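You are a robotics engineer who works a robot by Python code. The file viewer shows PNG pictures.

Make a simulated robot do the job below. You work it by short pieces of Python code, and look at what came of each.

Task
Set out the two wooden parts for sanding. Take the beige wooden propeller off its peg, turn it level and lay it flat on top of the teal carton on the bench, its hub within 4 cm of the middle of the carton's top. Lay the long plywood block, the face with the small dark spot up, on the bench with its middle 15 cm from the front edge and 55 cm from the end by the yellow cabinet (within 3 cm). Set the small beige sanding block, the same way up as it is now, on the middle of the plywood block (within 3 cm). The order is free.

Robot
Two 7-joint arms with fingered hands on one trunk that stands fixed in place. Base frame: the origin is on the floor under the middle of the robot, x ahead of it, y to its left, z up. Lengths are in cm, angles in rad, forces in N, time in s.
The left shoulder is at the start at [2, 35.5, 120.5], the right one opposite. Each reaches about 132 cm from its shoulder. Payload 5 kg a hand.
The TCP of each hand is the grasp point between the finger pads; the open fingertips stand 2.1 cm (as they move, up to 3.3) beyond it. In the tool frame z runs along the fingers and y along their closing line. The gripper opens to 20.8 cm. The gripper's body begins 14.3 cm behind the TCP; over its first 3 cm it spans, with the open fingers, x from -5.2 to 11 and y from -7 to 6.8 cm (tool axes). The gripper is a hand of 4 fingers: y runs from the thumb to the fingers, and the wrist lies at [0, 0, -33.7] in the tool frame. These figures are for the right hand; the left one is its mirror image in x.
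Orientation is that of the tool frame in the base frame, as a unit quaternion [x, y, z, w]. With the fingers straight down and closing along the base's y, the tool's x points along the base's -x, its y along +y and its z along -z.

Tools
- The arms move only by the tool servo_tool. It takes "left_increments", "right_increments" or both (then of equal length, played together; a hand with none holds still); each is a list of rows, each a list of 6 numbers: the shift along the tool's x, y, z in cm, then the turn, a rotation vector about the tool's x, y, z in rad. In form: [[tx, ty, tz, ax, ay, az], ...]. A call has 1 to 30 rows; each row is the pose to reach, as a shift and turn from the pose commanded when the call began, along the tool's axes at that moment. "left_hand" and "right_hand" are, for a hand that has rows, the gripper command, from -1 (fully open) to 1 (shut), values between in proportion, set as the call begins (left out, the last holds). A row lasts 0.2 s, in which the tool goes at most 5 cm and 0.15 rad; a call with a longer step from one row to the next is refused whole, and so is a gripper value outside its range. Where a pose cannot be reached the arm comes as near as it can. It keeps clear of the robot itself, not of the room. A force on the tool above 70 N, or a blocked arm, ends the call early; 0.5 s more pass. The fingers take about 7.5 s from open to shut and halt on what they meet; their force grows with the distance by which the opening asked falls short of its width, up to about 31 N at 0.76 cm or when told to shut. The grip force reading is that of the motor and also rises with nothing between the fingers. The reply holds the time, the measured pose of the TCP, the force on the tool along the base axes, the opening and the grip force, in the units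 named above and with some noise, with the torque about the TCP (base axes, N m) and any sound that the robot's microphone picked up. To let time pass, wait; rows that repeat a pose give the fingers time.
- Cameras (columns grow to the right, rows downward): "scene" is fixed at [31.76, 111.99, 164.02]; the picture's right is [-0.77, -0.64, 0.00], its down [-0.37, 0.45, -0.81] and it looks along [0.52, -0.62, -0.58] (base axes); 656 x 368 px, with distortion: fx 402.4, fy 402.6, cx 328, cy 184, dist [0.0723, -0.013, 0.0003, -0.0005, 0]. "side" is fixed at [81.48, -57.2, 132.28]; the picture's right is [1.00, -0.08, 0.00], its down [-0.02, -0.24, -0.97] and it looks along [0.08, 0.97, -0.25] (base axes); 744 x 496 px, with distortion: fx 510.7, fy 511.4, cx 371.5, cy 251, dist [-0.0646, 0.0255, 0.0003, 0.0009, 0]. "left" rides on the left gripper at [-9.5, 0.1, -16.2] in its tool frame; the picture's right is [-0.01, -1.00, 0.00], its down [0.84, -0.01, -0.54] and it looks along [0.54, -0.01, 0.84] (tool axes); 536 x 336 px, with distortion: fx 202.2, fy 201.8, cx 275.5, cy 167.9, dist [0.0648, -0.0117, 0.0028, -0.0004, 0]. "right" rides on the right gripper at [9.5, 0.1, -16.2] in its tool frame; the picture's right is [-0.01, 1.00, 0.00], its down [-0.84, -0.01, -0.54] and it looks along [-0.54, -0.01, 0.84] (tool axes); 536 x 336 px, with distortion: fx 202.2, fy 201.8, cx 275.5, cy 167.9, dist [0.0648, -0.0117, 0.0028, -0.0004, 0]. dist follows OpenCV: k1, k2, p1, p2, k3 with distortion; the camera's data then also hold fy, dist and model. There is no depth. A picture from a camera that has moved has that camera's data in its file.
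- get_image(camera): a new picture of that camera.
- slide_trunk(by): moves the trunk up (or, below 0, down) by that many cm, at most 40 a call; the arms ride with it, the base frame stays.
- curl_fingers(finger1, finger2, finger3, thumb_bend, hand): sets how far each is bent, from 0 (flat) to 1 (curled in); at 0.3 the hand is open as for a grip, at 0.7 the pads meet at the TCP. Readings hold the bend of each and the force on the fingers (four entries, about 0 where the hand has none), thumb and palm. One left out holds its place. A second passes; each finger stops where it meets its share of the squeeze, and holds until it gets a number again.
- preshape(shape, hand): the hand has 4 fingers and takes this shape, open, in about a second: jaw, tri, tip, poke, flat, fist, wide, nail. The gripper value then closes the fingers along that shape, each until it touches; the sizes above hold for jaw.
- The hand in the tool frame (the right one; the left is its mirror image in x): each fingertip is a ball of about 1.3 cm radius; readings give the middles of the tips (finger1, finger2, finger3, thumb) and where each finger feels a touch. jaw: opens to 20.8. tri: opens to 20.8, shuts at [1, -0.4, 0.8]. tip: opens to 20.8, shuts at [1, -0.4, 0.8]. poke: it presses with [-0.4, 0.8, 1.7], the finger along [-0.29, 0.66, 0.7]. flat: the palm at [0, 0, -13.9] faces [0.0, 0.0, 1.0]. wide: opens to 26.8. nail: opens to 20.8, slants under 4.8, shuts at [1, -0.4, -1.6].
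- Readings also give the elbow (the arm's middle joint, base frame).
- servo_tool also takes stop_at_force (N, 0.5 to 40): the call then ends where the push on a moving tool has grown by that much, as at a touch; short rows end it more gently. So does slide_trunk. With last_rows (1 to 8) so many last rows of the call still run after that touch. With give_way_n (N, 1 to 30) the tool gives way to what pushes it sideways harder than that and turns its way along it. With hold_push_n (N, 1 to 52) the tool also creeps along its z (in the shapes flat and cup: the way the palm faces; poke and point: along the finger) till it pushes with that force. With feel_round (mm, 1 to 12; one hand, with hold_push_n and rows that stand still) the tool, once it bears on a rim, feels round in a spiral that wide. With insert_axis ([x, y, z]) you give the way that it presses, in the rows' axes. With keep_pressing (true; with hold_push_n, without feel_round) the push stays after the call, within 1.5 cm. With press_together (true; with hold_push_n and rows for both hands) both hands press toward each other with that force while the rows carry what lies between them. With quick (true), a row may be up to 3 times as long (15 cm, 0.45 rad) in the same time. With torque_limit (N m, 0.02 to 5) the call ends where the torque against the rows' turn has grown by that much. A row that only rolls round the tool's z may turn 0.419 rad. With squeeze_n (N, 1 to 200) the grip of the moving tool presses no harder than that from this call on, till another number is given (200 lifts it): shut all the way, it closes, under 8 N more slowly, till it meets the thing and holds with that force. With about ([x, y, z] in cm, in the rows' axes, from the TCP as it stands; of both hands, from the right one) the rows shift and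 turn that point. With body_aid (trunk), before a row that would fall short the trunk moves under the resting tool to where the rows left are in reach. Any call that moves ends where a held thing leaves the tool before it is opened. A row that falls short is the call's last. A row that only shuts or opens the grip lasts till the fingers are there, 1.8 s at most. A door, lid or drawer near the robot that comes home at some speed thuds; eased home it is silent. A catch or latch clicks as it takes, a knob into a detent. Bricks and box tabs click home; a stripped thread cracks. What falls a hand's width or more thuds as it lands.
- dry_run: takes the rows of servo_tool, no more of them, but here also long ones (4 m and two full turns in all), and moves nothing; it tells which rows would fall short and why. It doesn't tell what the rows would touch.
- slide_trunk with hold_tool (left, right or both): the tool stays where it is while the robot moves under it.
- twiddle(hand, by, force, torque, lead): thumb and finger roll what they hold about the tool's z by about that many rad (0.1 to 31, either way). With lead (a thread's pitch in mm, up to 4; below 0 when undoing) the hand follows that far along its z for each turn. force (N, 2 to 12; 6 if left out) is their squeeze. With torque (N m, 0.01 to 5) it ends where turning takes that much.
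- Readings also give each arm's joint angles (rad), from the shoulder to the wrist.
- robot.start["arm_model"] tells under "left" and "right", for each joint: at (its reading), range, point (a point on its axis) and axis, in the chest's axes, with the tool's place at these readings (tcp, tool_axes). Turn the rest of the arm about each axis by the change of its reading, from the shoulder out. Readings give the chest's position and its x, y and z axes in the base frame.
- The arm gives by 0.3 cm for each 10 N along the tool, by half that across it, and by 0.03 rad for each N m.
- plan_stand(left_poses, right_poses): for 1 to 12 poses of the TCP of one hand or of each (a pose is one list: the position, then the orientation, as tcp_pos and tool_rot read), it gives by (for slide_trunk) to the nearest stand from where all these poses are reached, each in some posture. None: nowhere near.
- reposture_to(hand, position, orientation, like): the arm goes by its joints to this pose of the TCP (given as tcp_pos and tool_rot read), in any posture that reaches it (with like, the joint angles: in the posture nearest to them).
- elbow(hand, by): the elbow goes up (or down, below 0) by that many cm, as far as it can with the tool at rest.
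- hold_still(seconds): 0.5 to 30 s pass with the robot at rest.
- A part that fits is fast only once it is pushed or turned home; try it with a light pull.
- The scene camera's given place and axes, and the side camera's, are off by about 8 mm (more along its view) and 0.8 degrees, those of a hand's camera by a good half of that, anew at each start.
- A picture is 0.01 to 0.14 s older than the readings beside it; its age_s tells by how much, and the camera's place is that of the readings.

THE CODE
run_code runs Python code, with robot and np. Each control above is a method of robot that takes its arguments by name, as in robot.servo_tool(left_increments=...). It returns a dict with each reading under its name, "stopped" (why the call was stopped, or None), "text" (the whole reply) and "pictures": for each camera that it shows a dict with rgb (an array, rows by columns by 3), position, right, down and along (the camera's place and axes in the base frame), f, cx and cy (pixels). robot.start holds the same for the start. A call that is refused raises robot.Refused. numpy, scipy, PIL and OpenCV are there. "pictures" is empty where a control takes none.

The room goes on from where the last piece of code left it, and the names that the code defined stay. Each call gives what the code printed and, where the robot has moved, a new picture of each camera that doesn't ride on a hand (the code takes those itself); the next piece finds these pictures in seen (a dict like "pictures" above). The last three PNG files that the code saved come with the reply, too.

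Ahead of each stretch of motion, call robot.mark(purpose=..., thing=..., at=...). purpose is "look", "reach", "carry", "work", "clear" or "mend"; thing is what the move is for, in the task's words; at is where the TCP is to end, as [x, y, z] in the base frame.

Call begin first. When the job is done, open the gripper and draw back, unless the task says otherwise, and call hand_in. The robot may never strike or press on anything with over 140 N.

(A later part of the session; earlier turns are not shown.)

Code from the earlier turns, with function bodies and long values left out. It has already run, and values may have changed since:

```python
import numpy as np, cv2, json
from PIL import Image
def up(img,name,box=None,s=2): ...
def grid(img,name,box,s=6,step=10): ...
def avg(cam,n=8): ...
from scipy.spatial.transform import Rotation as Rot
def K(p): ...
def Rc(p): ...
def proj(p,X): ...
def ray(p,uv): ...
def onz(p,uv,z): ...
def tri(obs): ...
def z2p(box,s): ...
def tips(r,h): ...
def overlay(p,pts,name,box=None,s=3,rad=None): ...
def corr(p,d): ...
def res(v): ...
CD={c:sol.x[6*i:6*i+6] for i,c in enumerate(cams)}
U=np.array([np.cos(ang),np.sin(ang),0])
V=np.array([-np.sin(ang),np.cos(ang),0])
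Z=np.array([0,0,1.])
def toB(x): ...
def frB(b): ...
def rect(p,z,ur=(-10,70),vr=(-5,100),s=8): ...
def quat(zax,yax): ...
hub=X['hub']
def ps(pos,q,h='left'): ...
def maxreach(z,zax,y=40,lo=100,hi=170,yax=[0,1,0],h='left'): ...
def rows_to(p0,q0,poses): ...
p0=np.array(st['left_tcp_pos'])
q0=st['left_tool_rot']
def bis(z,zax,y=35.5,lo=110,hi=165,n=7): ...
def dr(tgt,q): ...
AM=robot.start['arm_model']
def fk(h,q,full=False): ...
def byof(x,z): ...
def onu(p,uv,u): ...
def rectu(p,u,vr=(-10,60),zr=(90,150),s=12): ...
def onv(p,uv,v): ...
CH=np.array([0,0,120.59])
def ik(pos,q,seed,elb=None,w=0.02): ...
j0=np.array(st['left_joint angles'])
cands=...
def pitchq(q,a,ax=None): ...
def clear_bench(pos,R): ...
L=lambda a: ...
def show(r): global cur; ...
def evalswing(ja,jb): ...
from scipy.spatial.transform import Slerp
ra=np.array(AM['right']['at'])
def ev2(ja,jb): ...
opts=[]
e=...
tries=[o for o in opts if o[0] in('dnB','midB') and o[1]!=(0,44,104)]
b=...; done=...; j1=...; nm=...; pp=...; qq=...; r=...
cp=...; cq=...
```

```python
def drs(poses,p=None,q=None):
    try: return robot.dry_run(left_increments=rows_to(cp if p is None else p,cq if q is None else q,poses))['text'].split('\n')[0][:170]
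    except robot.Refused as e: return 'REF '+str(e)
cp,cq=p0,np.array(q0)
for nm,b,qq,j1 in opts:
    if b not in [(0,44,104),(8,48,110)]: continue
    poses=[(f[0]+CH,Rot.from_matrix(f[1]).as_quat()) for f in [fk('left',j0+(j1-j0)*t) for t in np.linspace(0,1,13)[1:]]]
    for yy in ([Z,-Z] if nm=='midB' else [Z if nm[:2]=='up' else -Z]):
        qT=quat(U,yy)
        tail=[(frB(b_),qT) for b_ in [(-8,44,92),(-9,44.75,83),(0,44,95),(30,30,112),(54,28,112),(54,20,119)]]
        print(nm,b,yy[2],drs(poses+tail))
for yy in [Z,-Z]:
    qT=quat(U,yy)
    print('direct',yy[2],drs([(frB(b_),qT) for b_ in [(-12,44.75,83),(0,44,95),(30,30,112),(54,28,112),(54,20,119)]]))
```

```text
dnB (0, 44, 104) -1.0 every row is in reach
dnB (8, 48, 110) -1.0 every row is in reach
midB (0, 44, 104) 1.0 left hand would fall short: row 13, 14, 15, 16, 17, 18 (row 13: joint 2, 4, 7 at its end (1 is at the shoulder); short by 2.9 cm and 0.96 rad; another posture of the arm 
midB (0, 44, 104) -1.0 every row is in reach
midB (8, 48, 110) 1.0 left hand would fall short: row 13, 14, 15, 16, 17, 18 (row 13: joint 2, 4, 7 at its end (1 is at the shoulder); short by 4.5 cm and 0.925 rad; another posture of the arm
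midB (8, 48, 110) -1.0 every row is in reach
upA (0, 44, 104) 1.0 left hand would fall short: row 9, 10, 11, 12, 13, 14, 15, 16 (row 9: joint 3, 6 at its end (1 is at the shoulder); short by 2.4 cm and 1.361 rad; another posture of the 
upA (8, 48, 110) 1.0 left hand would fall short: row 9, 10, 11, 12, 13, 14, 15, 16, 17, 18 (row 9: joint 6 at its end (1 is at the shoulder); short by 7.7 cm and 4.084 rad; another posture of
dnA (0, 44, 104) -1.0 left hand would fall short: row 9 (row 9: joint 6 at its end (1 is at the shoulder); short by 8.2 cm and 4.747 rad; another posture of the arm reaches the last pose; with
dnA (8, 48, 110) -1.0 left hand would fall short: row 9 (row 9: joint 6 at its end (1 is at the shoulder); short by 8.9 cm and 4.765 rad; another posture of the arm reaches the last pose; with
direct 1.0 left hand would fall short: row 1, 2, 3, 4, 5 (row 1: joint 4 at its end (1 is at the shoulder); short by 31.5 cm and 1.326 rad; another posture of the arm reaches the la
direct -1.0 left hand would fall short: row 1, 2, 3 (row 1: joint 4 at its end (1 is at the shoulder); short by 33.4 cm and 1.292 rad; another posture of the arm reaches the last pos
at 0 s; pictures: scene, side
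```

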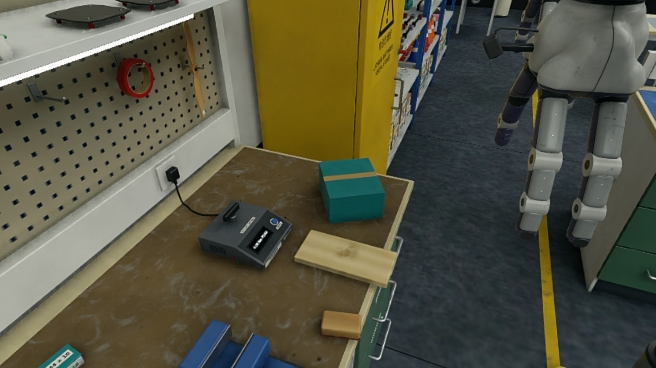

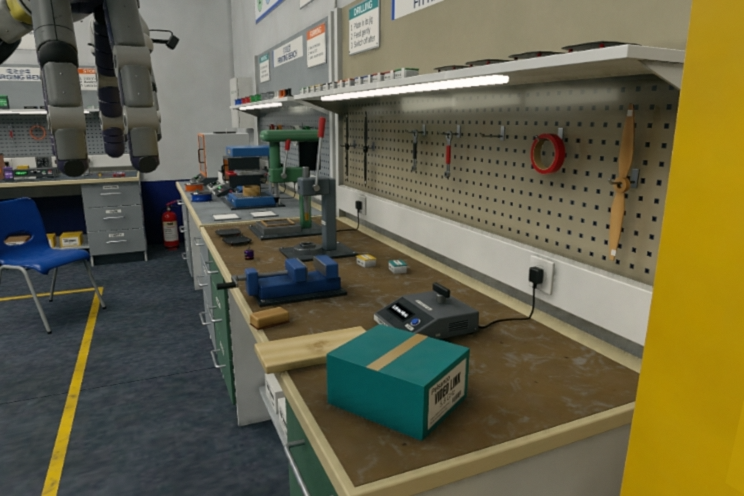

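```python
qT=quat(U,-Z)
def resample(poses,dl=4.5,da=0.135,nmin=1,ease=False):
    Pp=np.array([p for p,q in poses]);Rs=Rot.from_quat([q for p,q in poses])
    c=np.maximum(np.linalg.norm(np.diff(Pp,axis=0),axis=1)/dl,(Rs[:-1].inv()*Rs[1:]).magnitude()/da)+1e-9
    s=np.r_[0,np.cumsum(c)];n=max(int(np.ceil(s[-1]*(1.5 if ease else 1))),nmin);t=np.linspace(0,1,n+1)[1:]
    if ease: t=t*t*(3-2*t)
    t=np.clip(t*s[-1],0,s[-1])
    return list(zip(np.array([np.interp(t,s,Pp[:,i]) for i in range(3)]).T,Slerp(s,Rs)(t).as_quat()))
pe=frB((-10,44.75,83.2))
je,e,el=ik(pe,qT,np.array(cands['dnB'][1]),w=0.3)
PATHS={}
for b,a in [((-4,44,100),-0.3),((0,44,104),-0.3),((0,46,110),-0.3)]:
  for k in [0.7,0.85,1.0]:
    jm,e,el=ik(frB(b),pitchq(qT,a),je,w=0.3);jm=j0+(jm-j0)*k;jm[3]=2.5
    F=[fk('left',(1-t)**2*j0+2*t*(1-t)*jm+t*t*je) for t in np.linspace(0,1,41)]
    poses=[(f[0]+CH,Rot.from_matrix(f[1]).as_quat()) for f in F];poses[0]=(cp,cq);poses[-1]=(pe,qT)
    rs=resample(poses)
    cl=[]
    for i,(p,q) in enumerate(rs):
        w=max(20.8-2.6*0.2*i,6)/2+2.6;hp=np.array([[x,y,z] for x in (-4.3,4.3) for y in (-w,w) for z in (3.3,-3)]+[[-12,0,-16]])
        bb=toB(p+Rot.from_quat(q).apply(hp));cl.append(np.hypot(np.maximum(-2.6-bb[:,0],0),np.maximum(bb[:,2]-85,0)).min())
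    tail=[(frB(b_),qT) for b_ in [(-3,44.75,83),(0,44,95),(30,30,112),(54,28,112),(54,20,119)]]
    PATHS[(b,k)]=rs
    print(b,k,len(rs),np.round(min(cl),1),'umax',max(toB(p)[0] for p,q in rs).round(1),drs(rs[1::2]+[rs[-1]]+tail+[(hub,quat([1,0.055,0],-Z))]))
```

```text
(-4, 44, 100) 0.7 22 0.0 umax -2.8 left hand would fall short: row 18 (row 18: the arm is stretched; short by 9.9 cm and 0.192 rad; no clear posture reaches the last pose from here; with body_aid the robot
(-4, 44, 100) 0.85 23 0.0 umax -1.6 left hand would fall short: row 18 (row 18: the arm is stretched; short by 9.7 cm and 0.192 rad; no clear posture reaches the last pose from here; with body_aid the robot
(-4, 44, 100) 1.0 23 0.0 umax 0.2 left hand would fall short: row 18 (row 18: the arm is stretched; short by 9.7 cm and 0.192 rad; no clear posture reaches the last pose from here; with body_aid the robot
(0, 44, 104) 0.7 23 0.0 umax -2.0 left hand would fall short: row 18 (row 18: the arm is stretched; short by 9.7 cm and 0.192 rad; no clear posture reaches the last pose from here; with body_aid the robot
(0, 44, 104) 0.85 23 0.0 umax -0.7 left hand would fall short: row 18 (row 18: the arm is stretched; short by 9.9 cm and 0.192 rad; no clear posture reaches the last pose from here; with body_aid the robot
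(0, 44, 104) 1.0 23 0.0 umax 1.2 left hand would fall short: row 18 (row 18: the arm is stretched; short by 9.9 cm and 0.192 rad; no clear posture reaches the last pose from here; with body_aid the robot
(0, 46, 110) 0.7 23 0.0 umax -0.9 left hand would fall short: row 18 (row 18: the arm is stretched; short by 9.9 cm and 0.192 rad; no clear posture reaches the last pose from here; with body_aid the robot
(0, 46, 110) 0.85 24 0.0 umax 0.6 left hand would fall short: row 19 (row 19: the arm is stretched; short by 9.9 cm and 0.192 rad; no clear posture reaches the last pose from here; with body_aid the robot
(0, 46, 110) 1.0 24 0.0 umax 2.6 left hand would fall short: row 19 (row 19: the arm is stretched; short by 9.8 cm and 0.192 rad; no clear posture reaches the last pose from here; with body_aid the robot
at 0 s; pictures: scene, side
```

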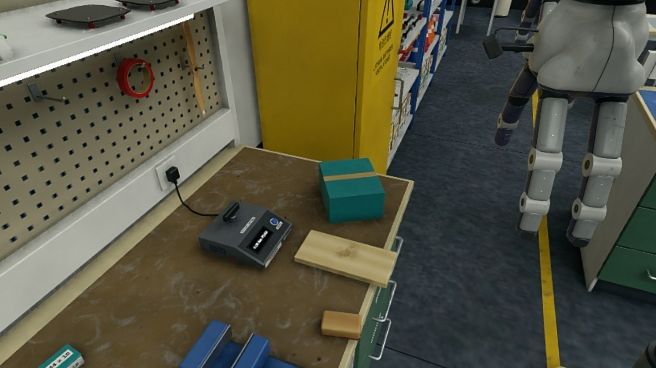

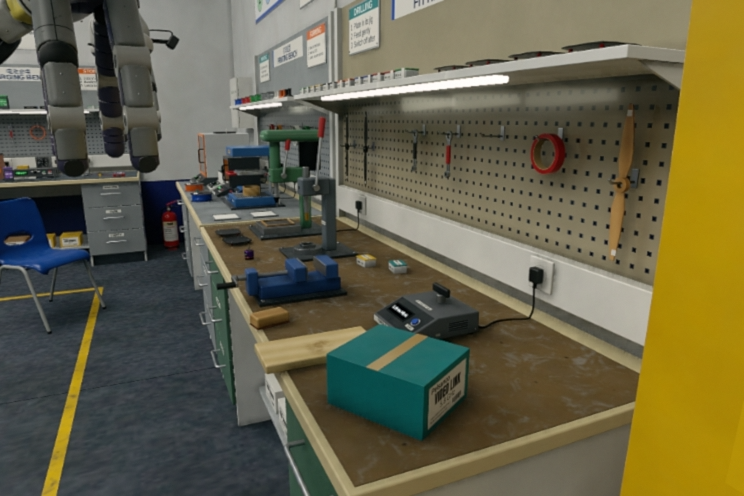

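```python
def clr(rs):
    cl=[]
    for i,(p,q) in enumerate(rs):
        w=max(20.8-2.4*0.2*i,6)/2+2.6;hp=np.array([[x,y,z] for x in (-4.3,4.3) for y in (-w,w) for z in (3.3,-3)]+[[-12,0,-16]])
        bb=toB(p+Rot.from_quat(q).apply(hp));cl.append(np.hypot(np.maximum(-2.6-bb[:,0],0),np.maximum(bb[:,2]-84,0)).min())
    return np.array(cl)
P2={}
for key in [((-4,44,100),0.7),((0,44,104),0.7),((0,46,110),0.7),((0,46,110),0.85)]:
    rs=PATHS[key];new=[(cp,cq)]
    for p,q in rs:
        b=toB(p);lim=-9.5+0.35*np.logaddexp(0,(b[2]-97)/2)*2;b[0]=-np.logaddexp(-b[0],-lim);new.append((frB(b),q))
    new[-1]=(pe,qT);rs=resample(new,nmin=30);P2[key]=rs
    print(key,len(rs),clr(rs).min().round(1),drs(rs),'|',drs(rs[1::2]+tail))
print(np.array([toB(p) for p,q in P2[((0,44,104),0.7)]]).round(1)[::2].tolist())
```

```text
((-4, 44, 100), 0.7) 30 2.5 every row is in reach | every row is in reach
((0, 44, 104), 0.7) 30 2.6 every row is in reach | every row is in reach
((0, 46, 110), 0.7) 30 2.6 every row is in reach | every row is in reach
((0, 46, 110), 0.85) 30 2.7 every row is in reach | every row is in reach
[[-21.9, 61.4, 127.9], [-18.6, 57.8, 123.5], [-15.6, 53.8, 119.8], [-13.1, 49.5, 117.1], [-10.9, 45.3, 115.1], [-9.0, 41.5, 114.0], [-7.3, 38.3, 113.4], [-5.9, 36.1, 113.1], [-4.9, 34.8, 112.5], [-4.8, 34.8, 111.2], [-5.5, 35.9, 108.6], [-6.9, 37.7, 104.4], [-8.6, 39.8, 98.8], [-9.4, 41.9, 92.6], [-9.7, 43.8, 86.3]]
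at 0 s; pictures: scene, side
```

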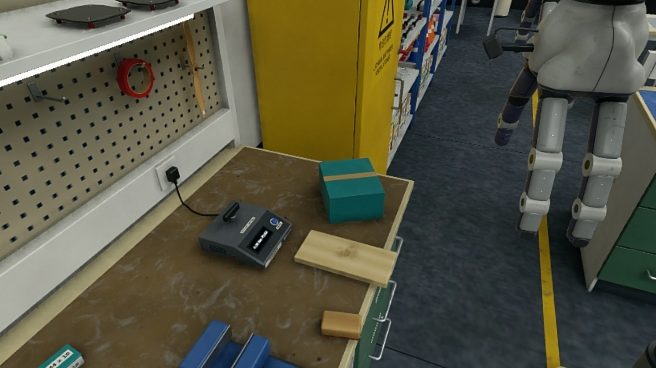

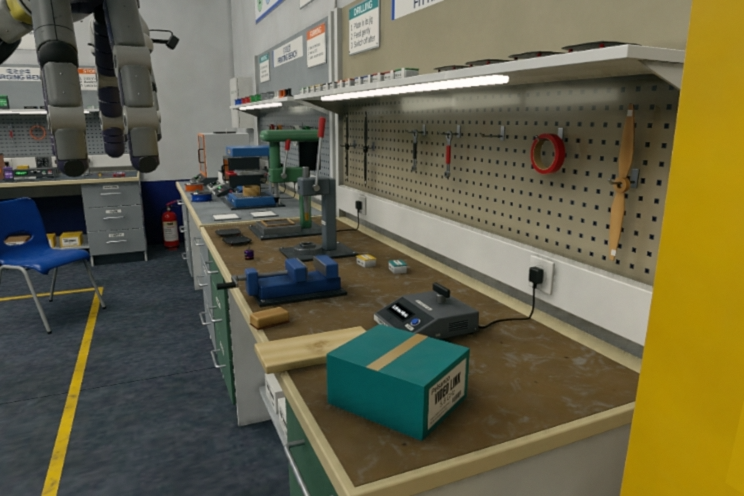

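```python
def gv(w): return float(1-2*w/20.8)
def play(rs,**kw):
    global cp,cq
    r=None
    for i in range(0,len(rs),30):
        ch=rs[i:i+30]
        r=robot.servo_tool(left_increments=rows_to(cp,cq,ch),**kw)
        if r['stopped']:
            cp,cq=np.array(r['left_tcp_pos']),Rot.from_quat(r['left_tool_rot']).as_quat();print('STOPPED',r['stopped']);break
        cp,cq=np.array(ch[-1][0]),np.array(ch[-1][1])
    show(r);print('  cmd',toB(cp).round(2));return r
def snap(r,n=4):
    v={'r':r,'left':avg('left',n),'scene':corr(avg('scene',n),CD['scene']),'side':corr(avg('side',n),CD['side']),'right':corr(avg('right',n),CD['right'])};VS.append(v);return v
VS=[]
robot.mark(purpose='reach',thing='long plywood block',at=L(pe))
r=play(P2[((0,44,104),0.7)],left_hand=gv(4.5));print(r['text'][:400])
v=snap(r);T=tips(r,'left')
overlay(v['left'],T,'a.png',None,2,1.3);overlay(v['scene'],T,'b.png',(330,200,560,368),5,1.3);overlay(v['side'],T,'c.png',(100,290,340,450),5,1.3)
```

```text
stop None | t 6.6 | B [-10.16  44.6   83.11] zax [ 1.    -0.005  0.005] yax [ 0.005  0.    -1.   ]
  F [0.4, 0.6, -0.8] T [-0.01, 0.01, 0.02] w 4.56 grip 0.1 [0.0, 0.0, 0.1, 0.1, 0.0, 0.0]
  tips [[-2.84, 3.46, 0.78], [2.91, 3.48, 0.79], [2.87, -3.55, 0.8], [-2.88, -3.5, 0.78]] 
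  j [-0.04, 0.801, -0.84, 2.328, -1.098, -1.388, -1.639] elb [2.85, 70.44, 83.22] chest [0.09, -0.02, 120.43]
  cmd [-10.    44.75  83.2 ]
clock: 6.6
left_tcp_pos: [59.52, 40.66, 83.11]
left_tool_rot: [-0.573, 0.411, -0.413, 0.576]
left_ft_force: [0.4, 0.6, -0.8]
left_wrist_torque: [-0.01, 0.01, 0.02]
left_gripper_width: 4.56
left_finger_force: 0.1
left_shape: jaw
left_bend: [0.61, 0.61, 0.61, 0.61]
left_finger forces: [0.0, 0.0, 0.1, 0.1, 0.0, 0.0]
left_fingertips: [[-2.84, 3.46, 0.78], [2.91, 3.48, 0.79], [2.87, -3.55, 0.8], [-2.88
at 7 s; pictures: scene, side, a.png, b.png, c.png
```

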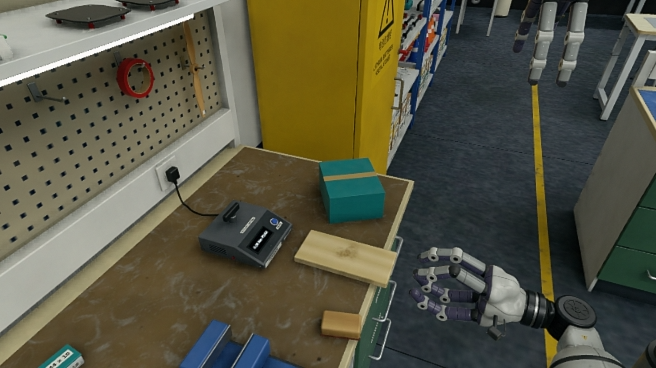

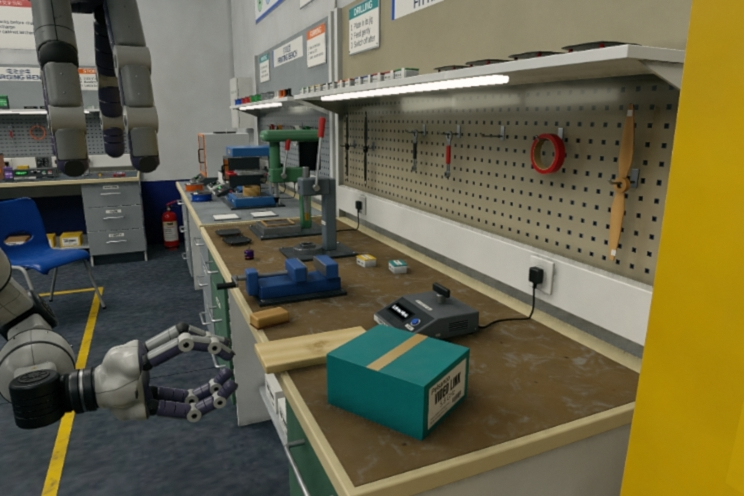

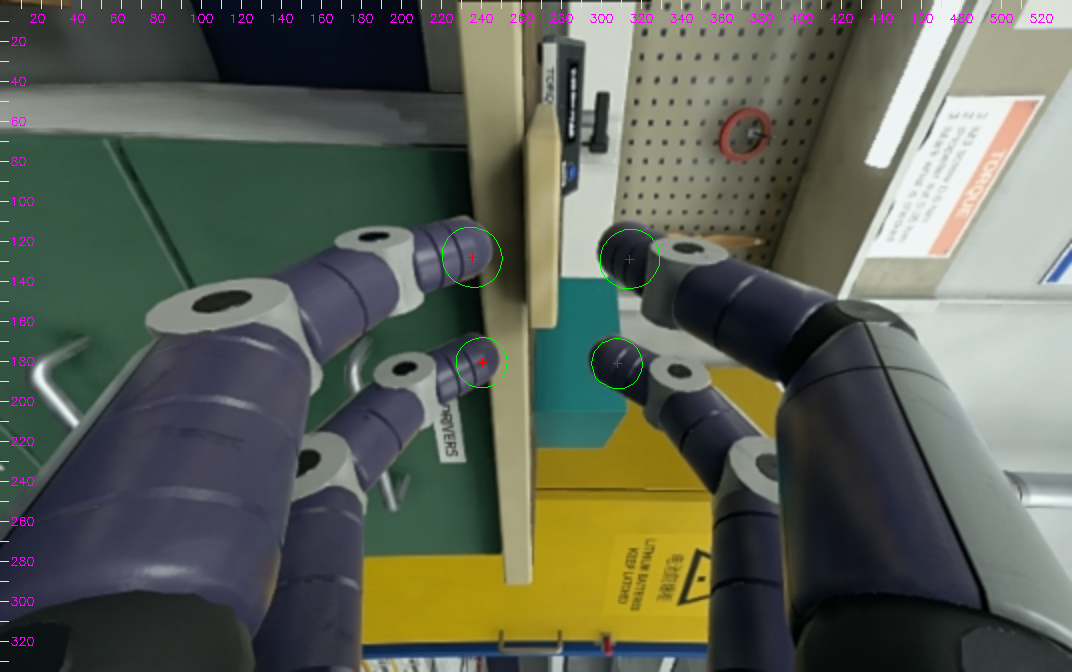

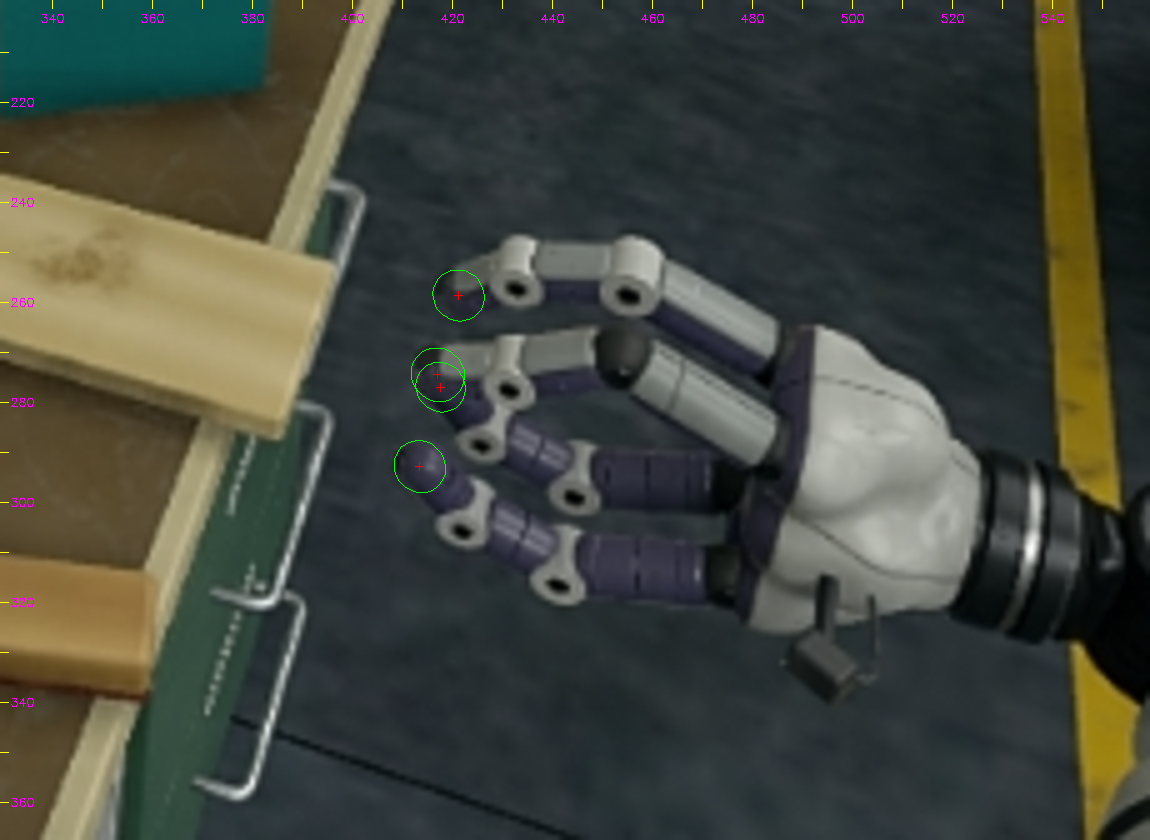

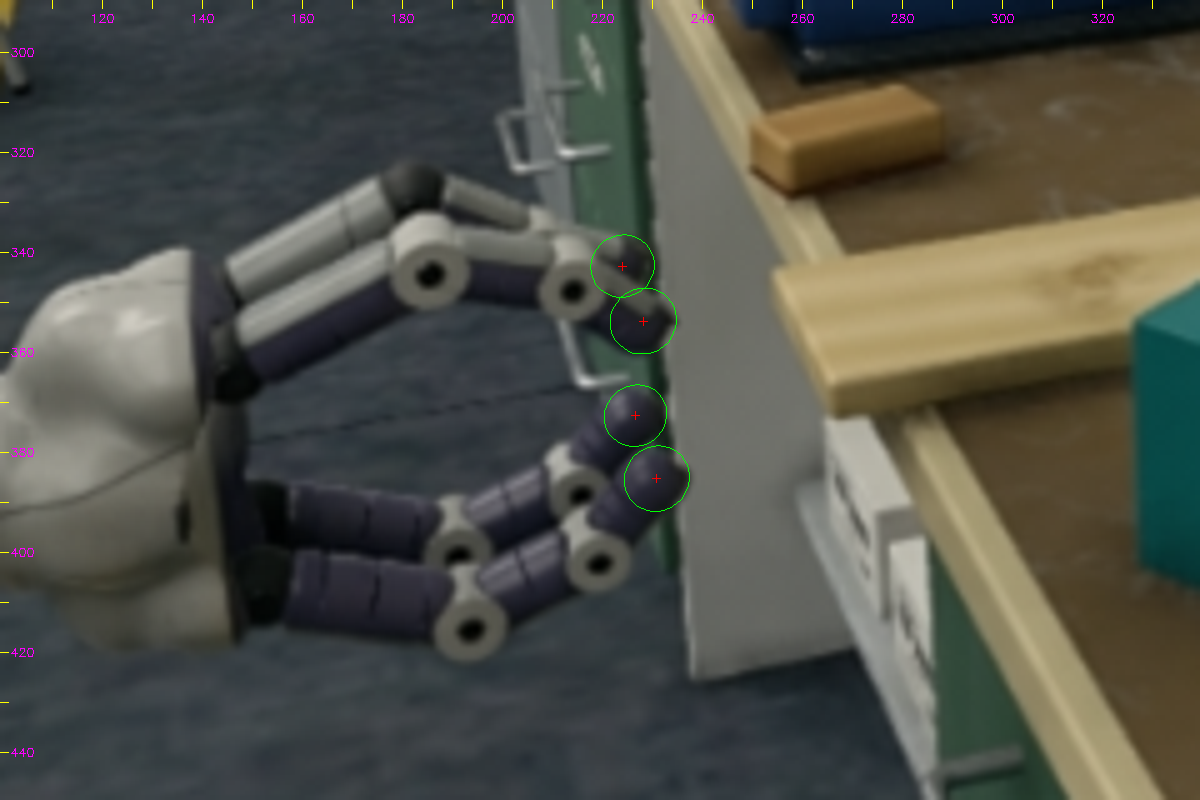

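```python
def go(bs,q=None,dl=4.5,da=0.135,nmin=1,ease=False,**kw):
    if np.ndim(bs[0])==0: bs=[bs]
    qs=[cq if q is None else q]*len(bs) if (q is None or np.ndim(q)==1) else q
    return play(resample([(cp,cq)]+[(frB(b),qq) for b,qq in zip(bs,qs)],dl,da,nmin,ease),**kw)
robot.mark(purpose='reach',thing='long plywood block',at=L(frB((-2.25,44.8,83.05))))
r=go((-2.25,44.8,83.05),qT,dl=1.0,left_hand=gv(3.2),stop_at_force=4)
v=snap(r);T=tips(r,'left')
overlay(v['left'],T,'a.png',(180,30,380,230),4,1.3);overlay(v['side'],T,'c.png',(190,310,320,420),7,1.3)
```

```text
stop None | t 10.2 | B [-2.35 44.77 83.48] zax [ 1.    -0.001 -0.002] yax [-0.002 -0.005 -1.   ]
  F [0.4, -0.1, 0.2] T [0.01, 0.02, 0.01] w 2.99 grip 0.0 [0.0, 0.0, 0.1, 0.0, 0.0, 0.0]
  tips [[-2.92, 2.78, 0.83], [2.94, 2.79, 0.76], [2.88, -2.86, 0.87], [-2.9, -2.88, 0.9]] 
  j [0.058, 0.798, -0.773, 2.232, -0.967, -1.304, -1.637] elb [6.7, 70.48, 83.31] chest [0.07, -0.03, 120.43]
  cmd [-2.25 44.8  83.05]
at 10 s; pictures: scene, side, a.png, c.png
```

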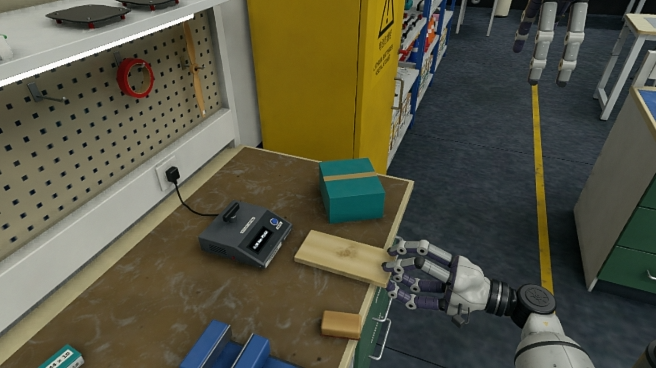

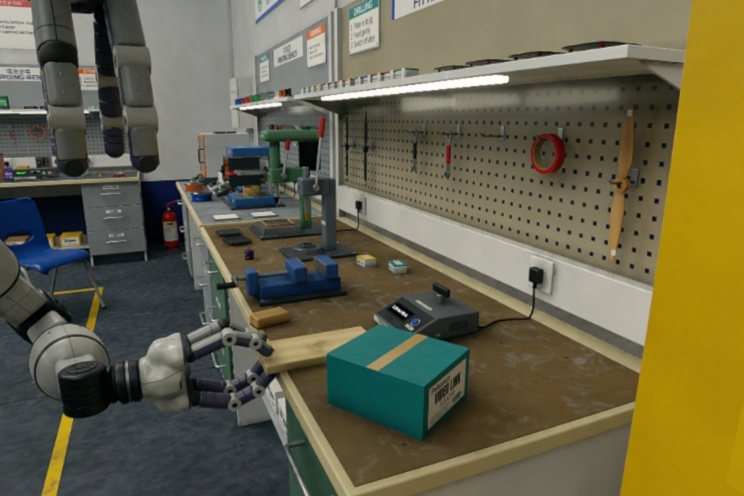

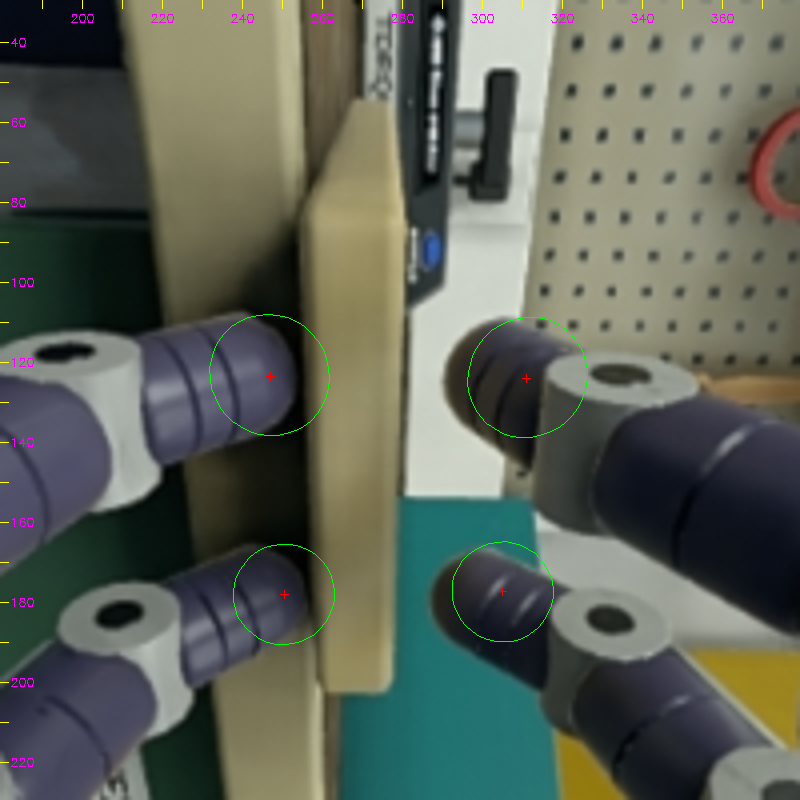

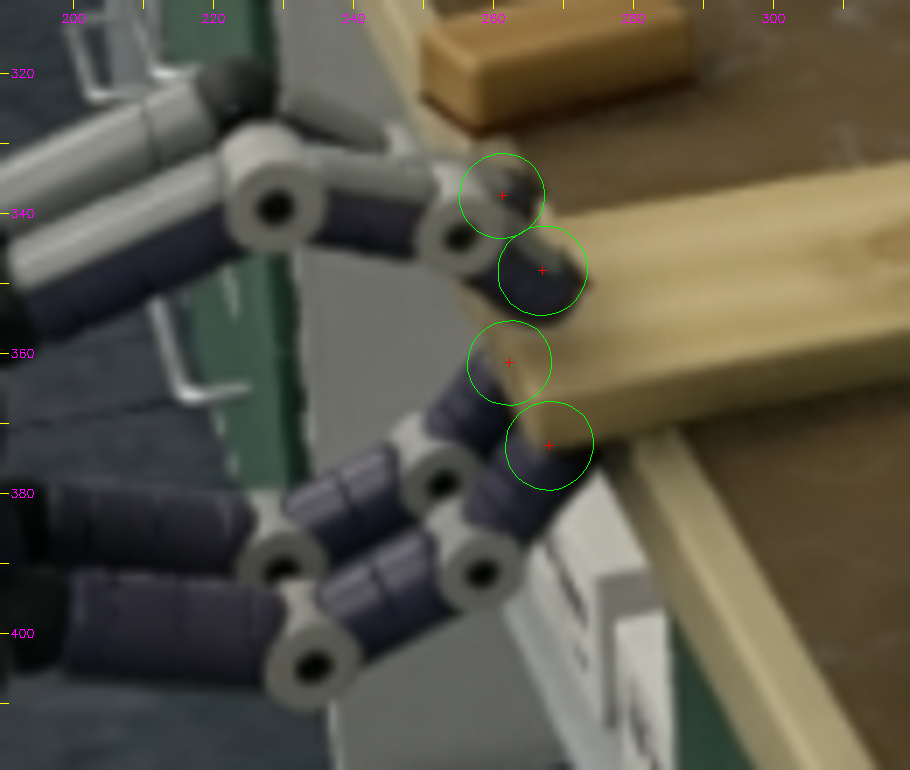

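```python
r=go((-2.25,44.8,82.7),qT,nmin=5,left_hand=1.0,squeeze_n=14)
if r['left_finger_force']<8: r=go((-2.25,44.8,82.7),qT,nmin=3)
v=snap(r);T=tips(r,'left')
overlay(v['left'],T,'a.png',(180,30,380,230),4,1.3)
```

```text
stop None | t 12.2 | B [-2.16 44.73 83.04] zax [ 1.    -0.001  0.003] yax [ 0.003 -0.001 -1.   ]
  F [0.8, -0.3, 6.3] T [0.2, -0.09, 0.07] w 1.34 grip 14.0 [12.1, 12.3, 13.4, 0.0, 17.7, 0.0]
  tips [[-2.91, 2.02, 0.77], [2.84, 2.09, 0.81], [2.9, -1.93, 0.88], [-2.88, -1.9, 0.9]] 
  j [0.056, 0.798, -0.775, 2.225, -0.976, -1.3, -1.63] elb [6.5, 70.41, 83.23] chest [0.05, -0.05, 120.44]
  cmd [-2.25 44.8  82.7 ]
at 12 s; pictures: scene, side, a.png
```

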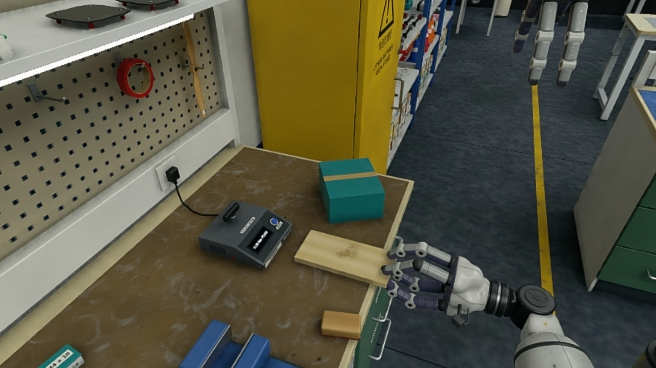

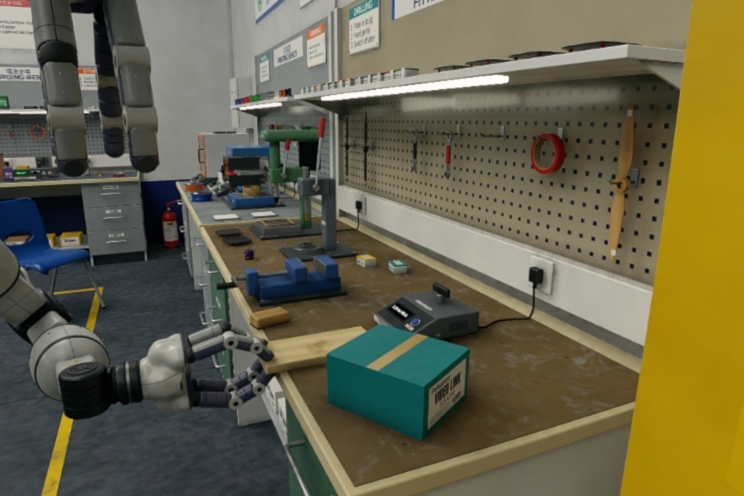

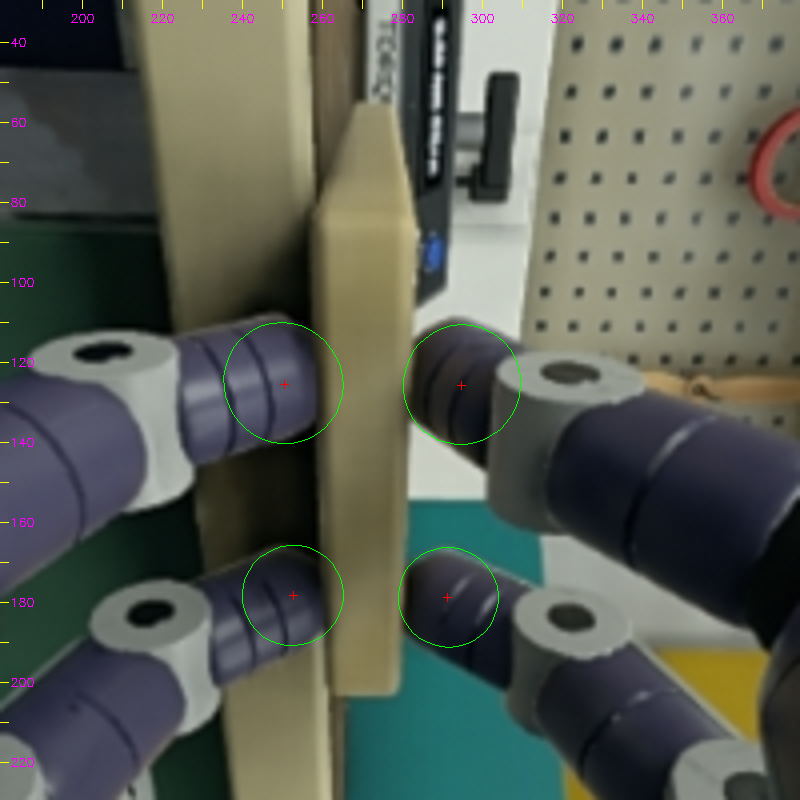

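```python
robot.mark(purpose='work',thing='long plywood block',at=L(frB((-10.5,44.8,83.1))))
r=go([(-2.6,44.8,82.95),(-10.5,44.8,83.1)],qT,dl=1.3,ease=True)
v=snap(r);T=tips(r,'left')
Image.fromarray(np.hstack([rect(v[c],83.8,(-20,30),(25,70),12) for c in ['scene','side']])).save('a.png')
overlay(v['left'],T,'b.png',(180,30,380,230),4,1.3)
```

```text
stop None | t 14.6 | B [-10.39  44.68  83.3 ] zax [ 1.    -0.002  0.   ] yax [ 0.  0. -1.]
  F [0.3, 0.2, 1.1] T [0.05, 0.03, -0.03] w 1.34 grip 14.1 [14.2, 14.4, 12.2, 0.0, 14.7, 0.0]
  tips [[-2.91, 2.02, 0.77], [2.84, 2.09, 0.81], [2.9, -1.93, 0.88], [-2.88, -1.9, 0.9]] 
  j [-0.047, 0.798, -0.834, 2.337, -1.093, -1.388, -1.649] elb [2.82, 69.89, 83.03] chest [0.08, -0.03, 120.46]
  cmd [-10.5  44.8  83.1]
at 15 s; pictures: scene, side, a.png, b.png
```

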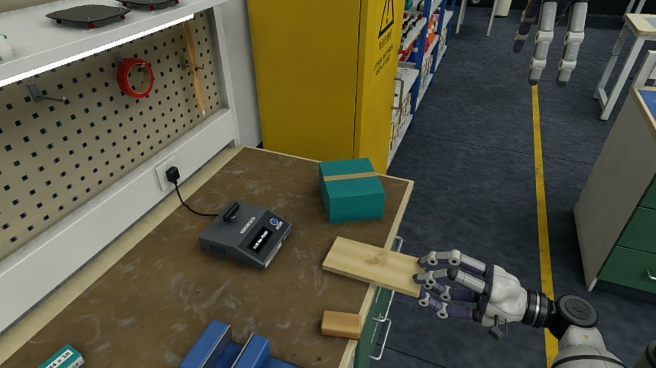

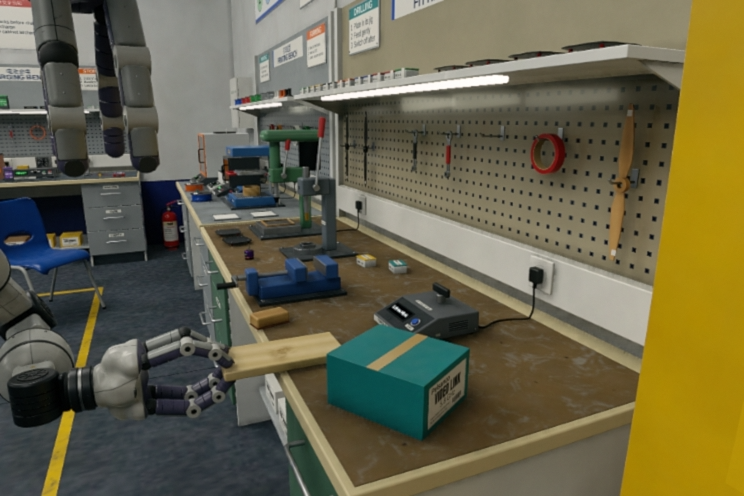

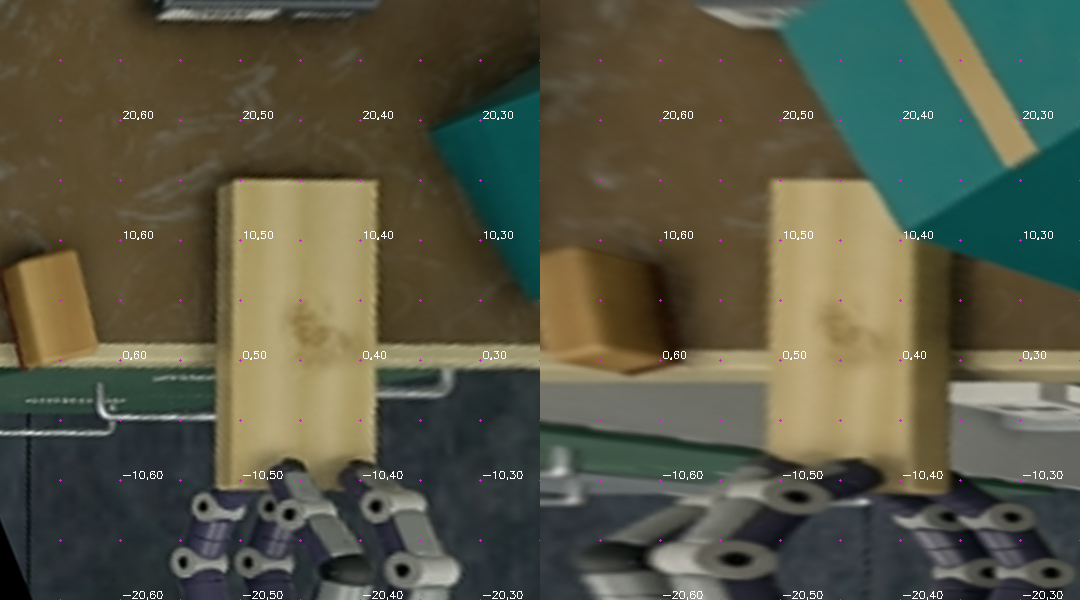

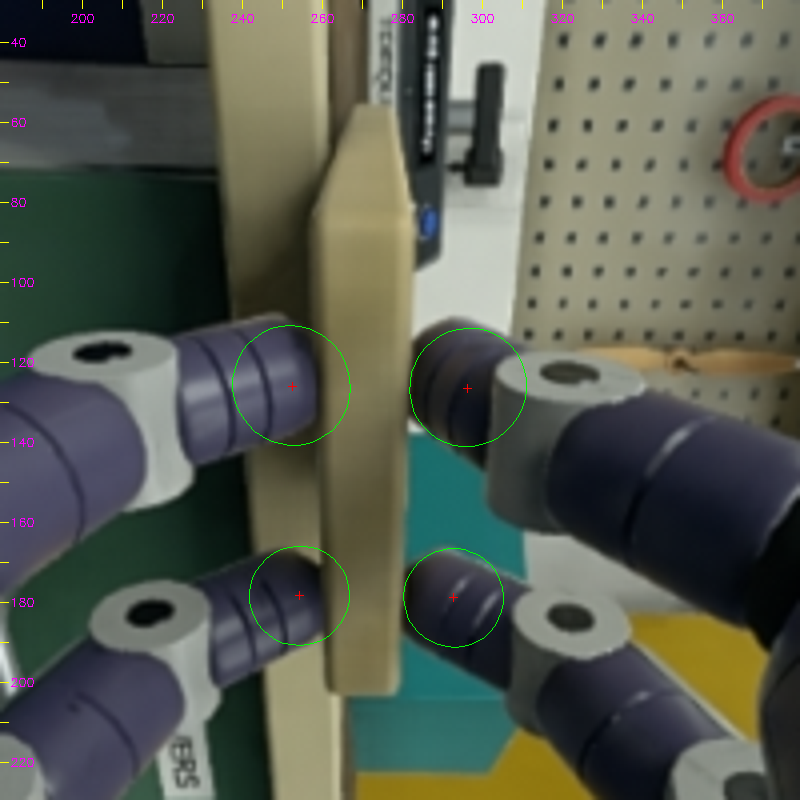

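```python
robot.mark(purpose='reach',thing='long plywood block',at=L(frB((-2.25,44.7,83.1))))
r=go((-10.45,44.8,83.0),qT,nmin=1,left_hand=gv(3.5))
r=go((-2.25,44.75,82.85),qT,dl=1.3,ease=True)
v=snap(r);T=tips(r,'left')
Image.fromarray(np.hstack([rect(v[c],83.8,(-20,30),(25,70),12) for c in ['scene','side']])).save('a.png')
overlay(v['left'],T,'b.png',None,2,1.3)
```

```text
stop None | t 15.3 | B [-10.51  44.8   83.29] zax [ 1.    -0.001  0.   ] yax [ 0.    -0.003 -1.   ]
  F [-0.1, 0.7, 0.1] T [0.03, 0.01, -0.02] w 1.98 grip 0.0 [0.0, 0.0, 0.0, 0.1, 0.0, 0.0]
  tips [[-2.87, 2.52, 0.87], [2.96, 2.5, 0.85], [2.89, -2.23, 0.78], [-2.86, -2.37, 0.95]] 
  j [-0.049, 0.798, -0.833, 2.334, -1.094, -1.386, -1.646] elb [2.82, 69.89, 83.03] chest [0.07, -0.03, 120.46]
  cmd [-10.45  44.8   83.  ]
stop None | t 17.7 | B [-2.28 44.67 83.03] zax [ 1.    -0.001  0.   ] yax [ 0.    -0.003 -1.   ]
  F [0.1, -0.5, 0.2] T [-0.06, 0.04, -0.03] w 3.56 grip 0.1 [0.0, 0.0, 0.0, 0.0, 0.0, 0.0]
  tips [[-2.84, 2.94, 0.82], [2.95, 2.98, 0.84], [2.92, -3.06, 0.85], [-2.86, -3.1, 0.86]] 
  j [0.059, 0.798, -0.778, 2.225, -0.972, -1.304, -1.628] elb [6.77, 70.3, 83.34] chest [0.07, -0.03, 120.46]
  cmd [-2.25 44.75 82.85]
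at 18 s; pictures: scene, side, a.png, b.png
```

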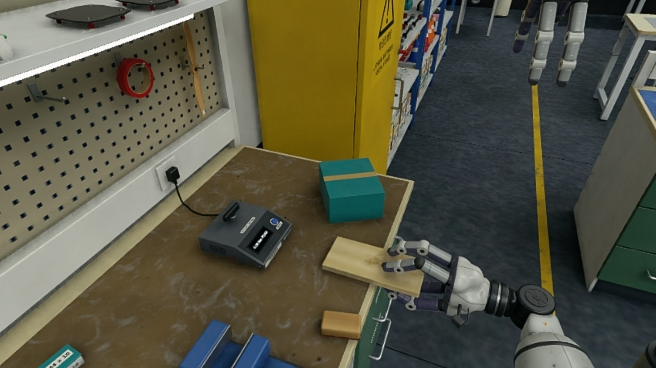

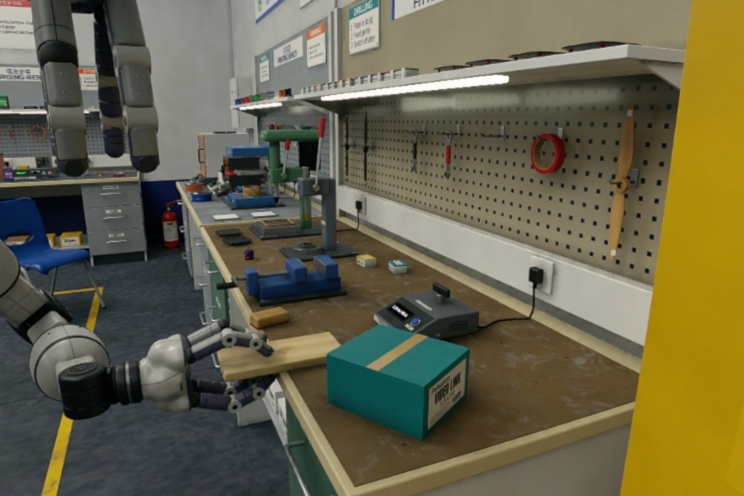

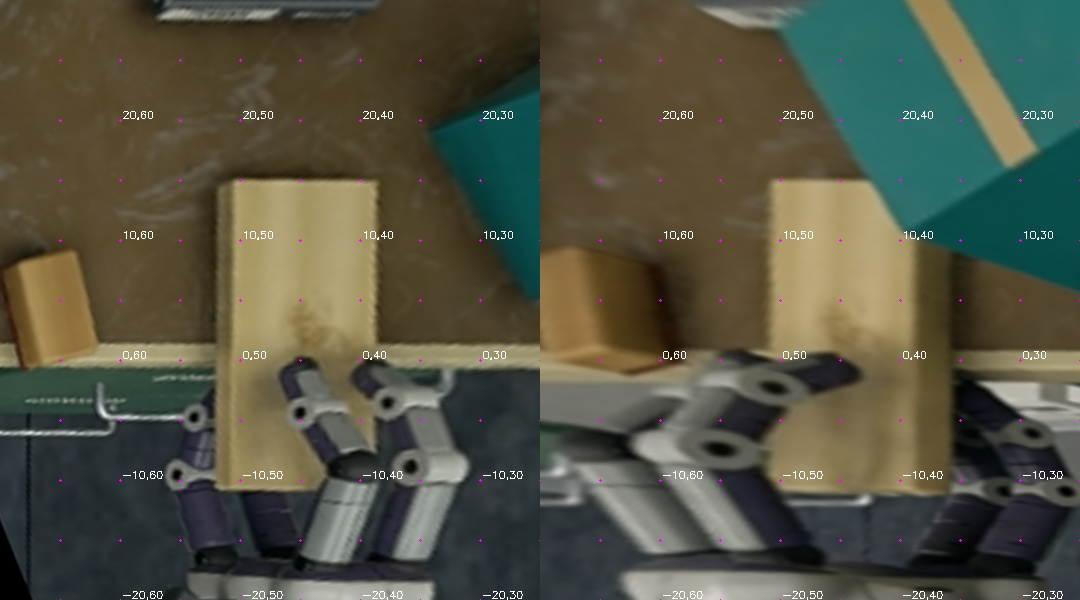

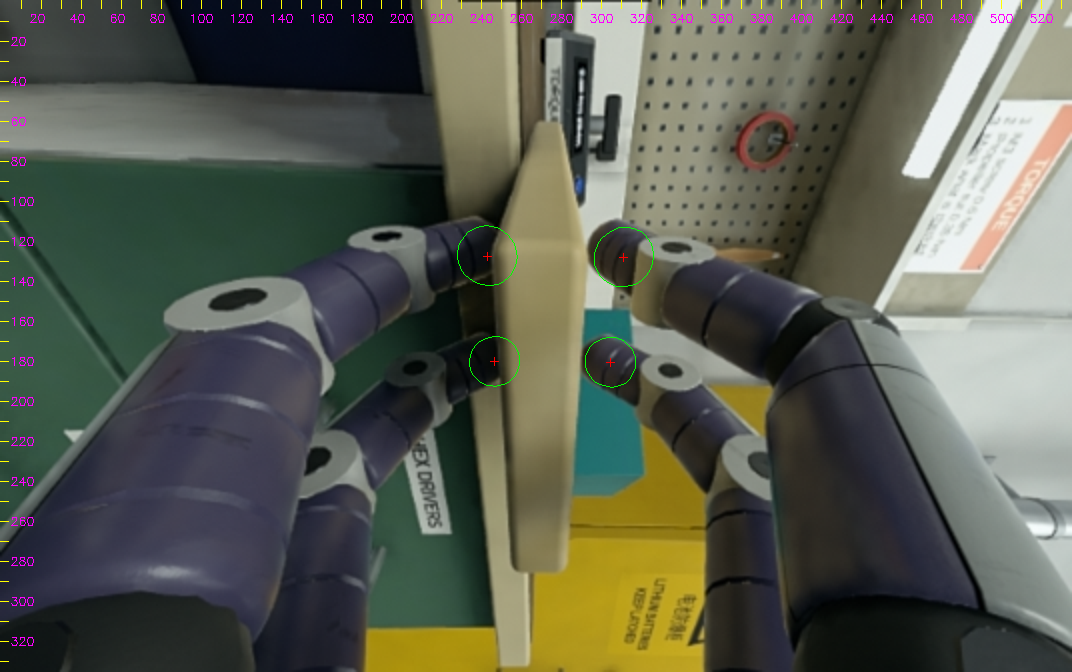

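```python
r=go((-2.25,44.75,82.9),qT,nmin=6,left_hand=1.0,squeeze_n=200)
robot.mark(purpose='carry',thing='long plywood block, as a tray for the beige wooden propeller',at=L(frB((-2.3,45,87))))
r=go((-2.3,45.2,87),qT,dl=1.2,ease=True)
v=snap(r);T=tips(r,'left')
PL=np.array([[x,y,z] for y in (-0.8,0.9) for x,z in [(-5.95,-8.45),(-5.95,17.28),(5.95,17.28),(5.95,-8.45)]])
def inb(r,pts): return np.array(r['left_tcp_pos'])+Rot.from_quat(r['left_tool_rot']).apply(pts)
overlay(v['left'],inb(r,PL),'b.png',None,2)
overlay(v['side'],inb(r,PL),'a.png',(150,280,370,420),5)
overlay(v['scene'],inb(r,PL),'c.png',(300,210,500,340),5)
```

```text
stop None | t 20.1 | B [-2.24 44.65 83.02] zax [1.    0.001 0.001] yax [ 0.001 -0.001 -1.   ]
  F [0.4, 1.2, 0.1] T [0.08, 0.07, 0.1] w 1.55 grip 31.0 [28.3, 28.3, 26.5, 0.0, 30.0, 0.0]
  tips [[-2.85, 1.95, 0.71], [2.9, 1.98, 0.7], [2.84, -1.87, 0.71], [-2.88, -1.94, 0.82]] 
  j [0.059, 0.798, -0.778, 2.225, -0.97, -1.304, -1.632] elb [6.87, 70.49, 83.05] chest [0.07, -0.03, 120.46]
  cmd [-2.25 44.75 82.9 ]
stop None | t 21.7 | B [-2.15 45.06 87.03] zax [ 1.    -0.001 -0.008] yax [-0.008 -0.006 -1.   ]
  F [-0.2, 0.3, -2.8] T [-0.06, 0.16, 0.01] w 1.55 grip 31.0 [30.4, 28.7, 27.1, 0.0, 28.9, 0.0]
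  tips [[-2.85, 1.95, 0.71], [2.78, 2.01, 0.83], [2.84, -1.87, 0.71], [-2.88, -1.94, 0.82]] 
  j [0.077, 0.82, -0.747, 2.302, -0.897, -1.33, -1.7] elb [7.44, 71.38, 83.88] chest [0.08, -0.02, 120.45]
  cmd [-2.3 45.2 87. ]
at 22 s; pictures: scene, side, b.png, a.png, c.png
```

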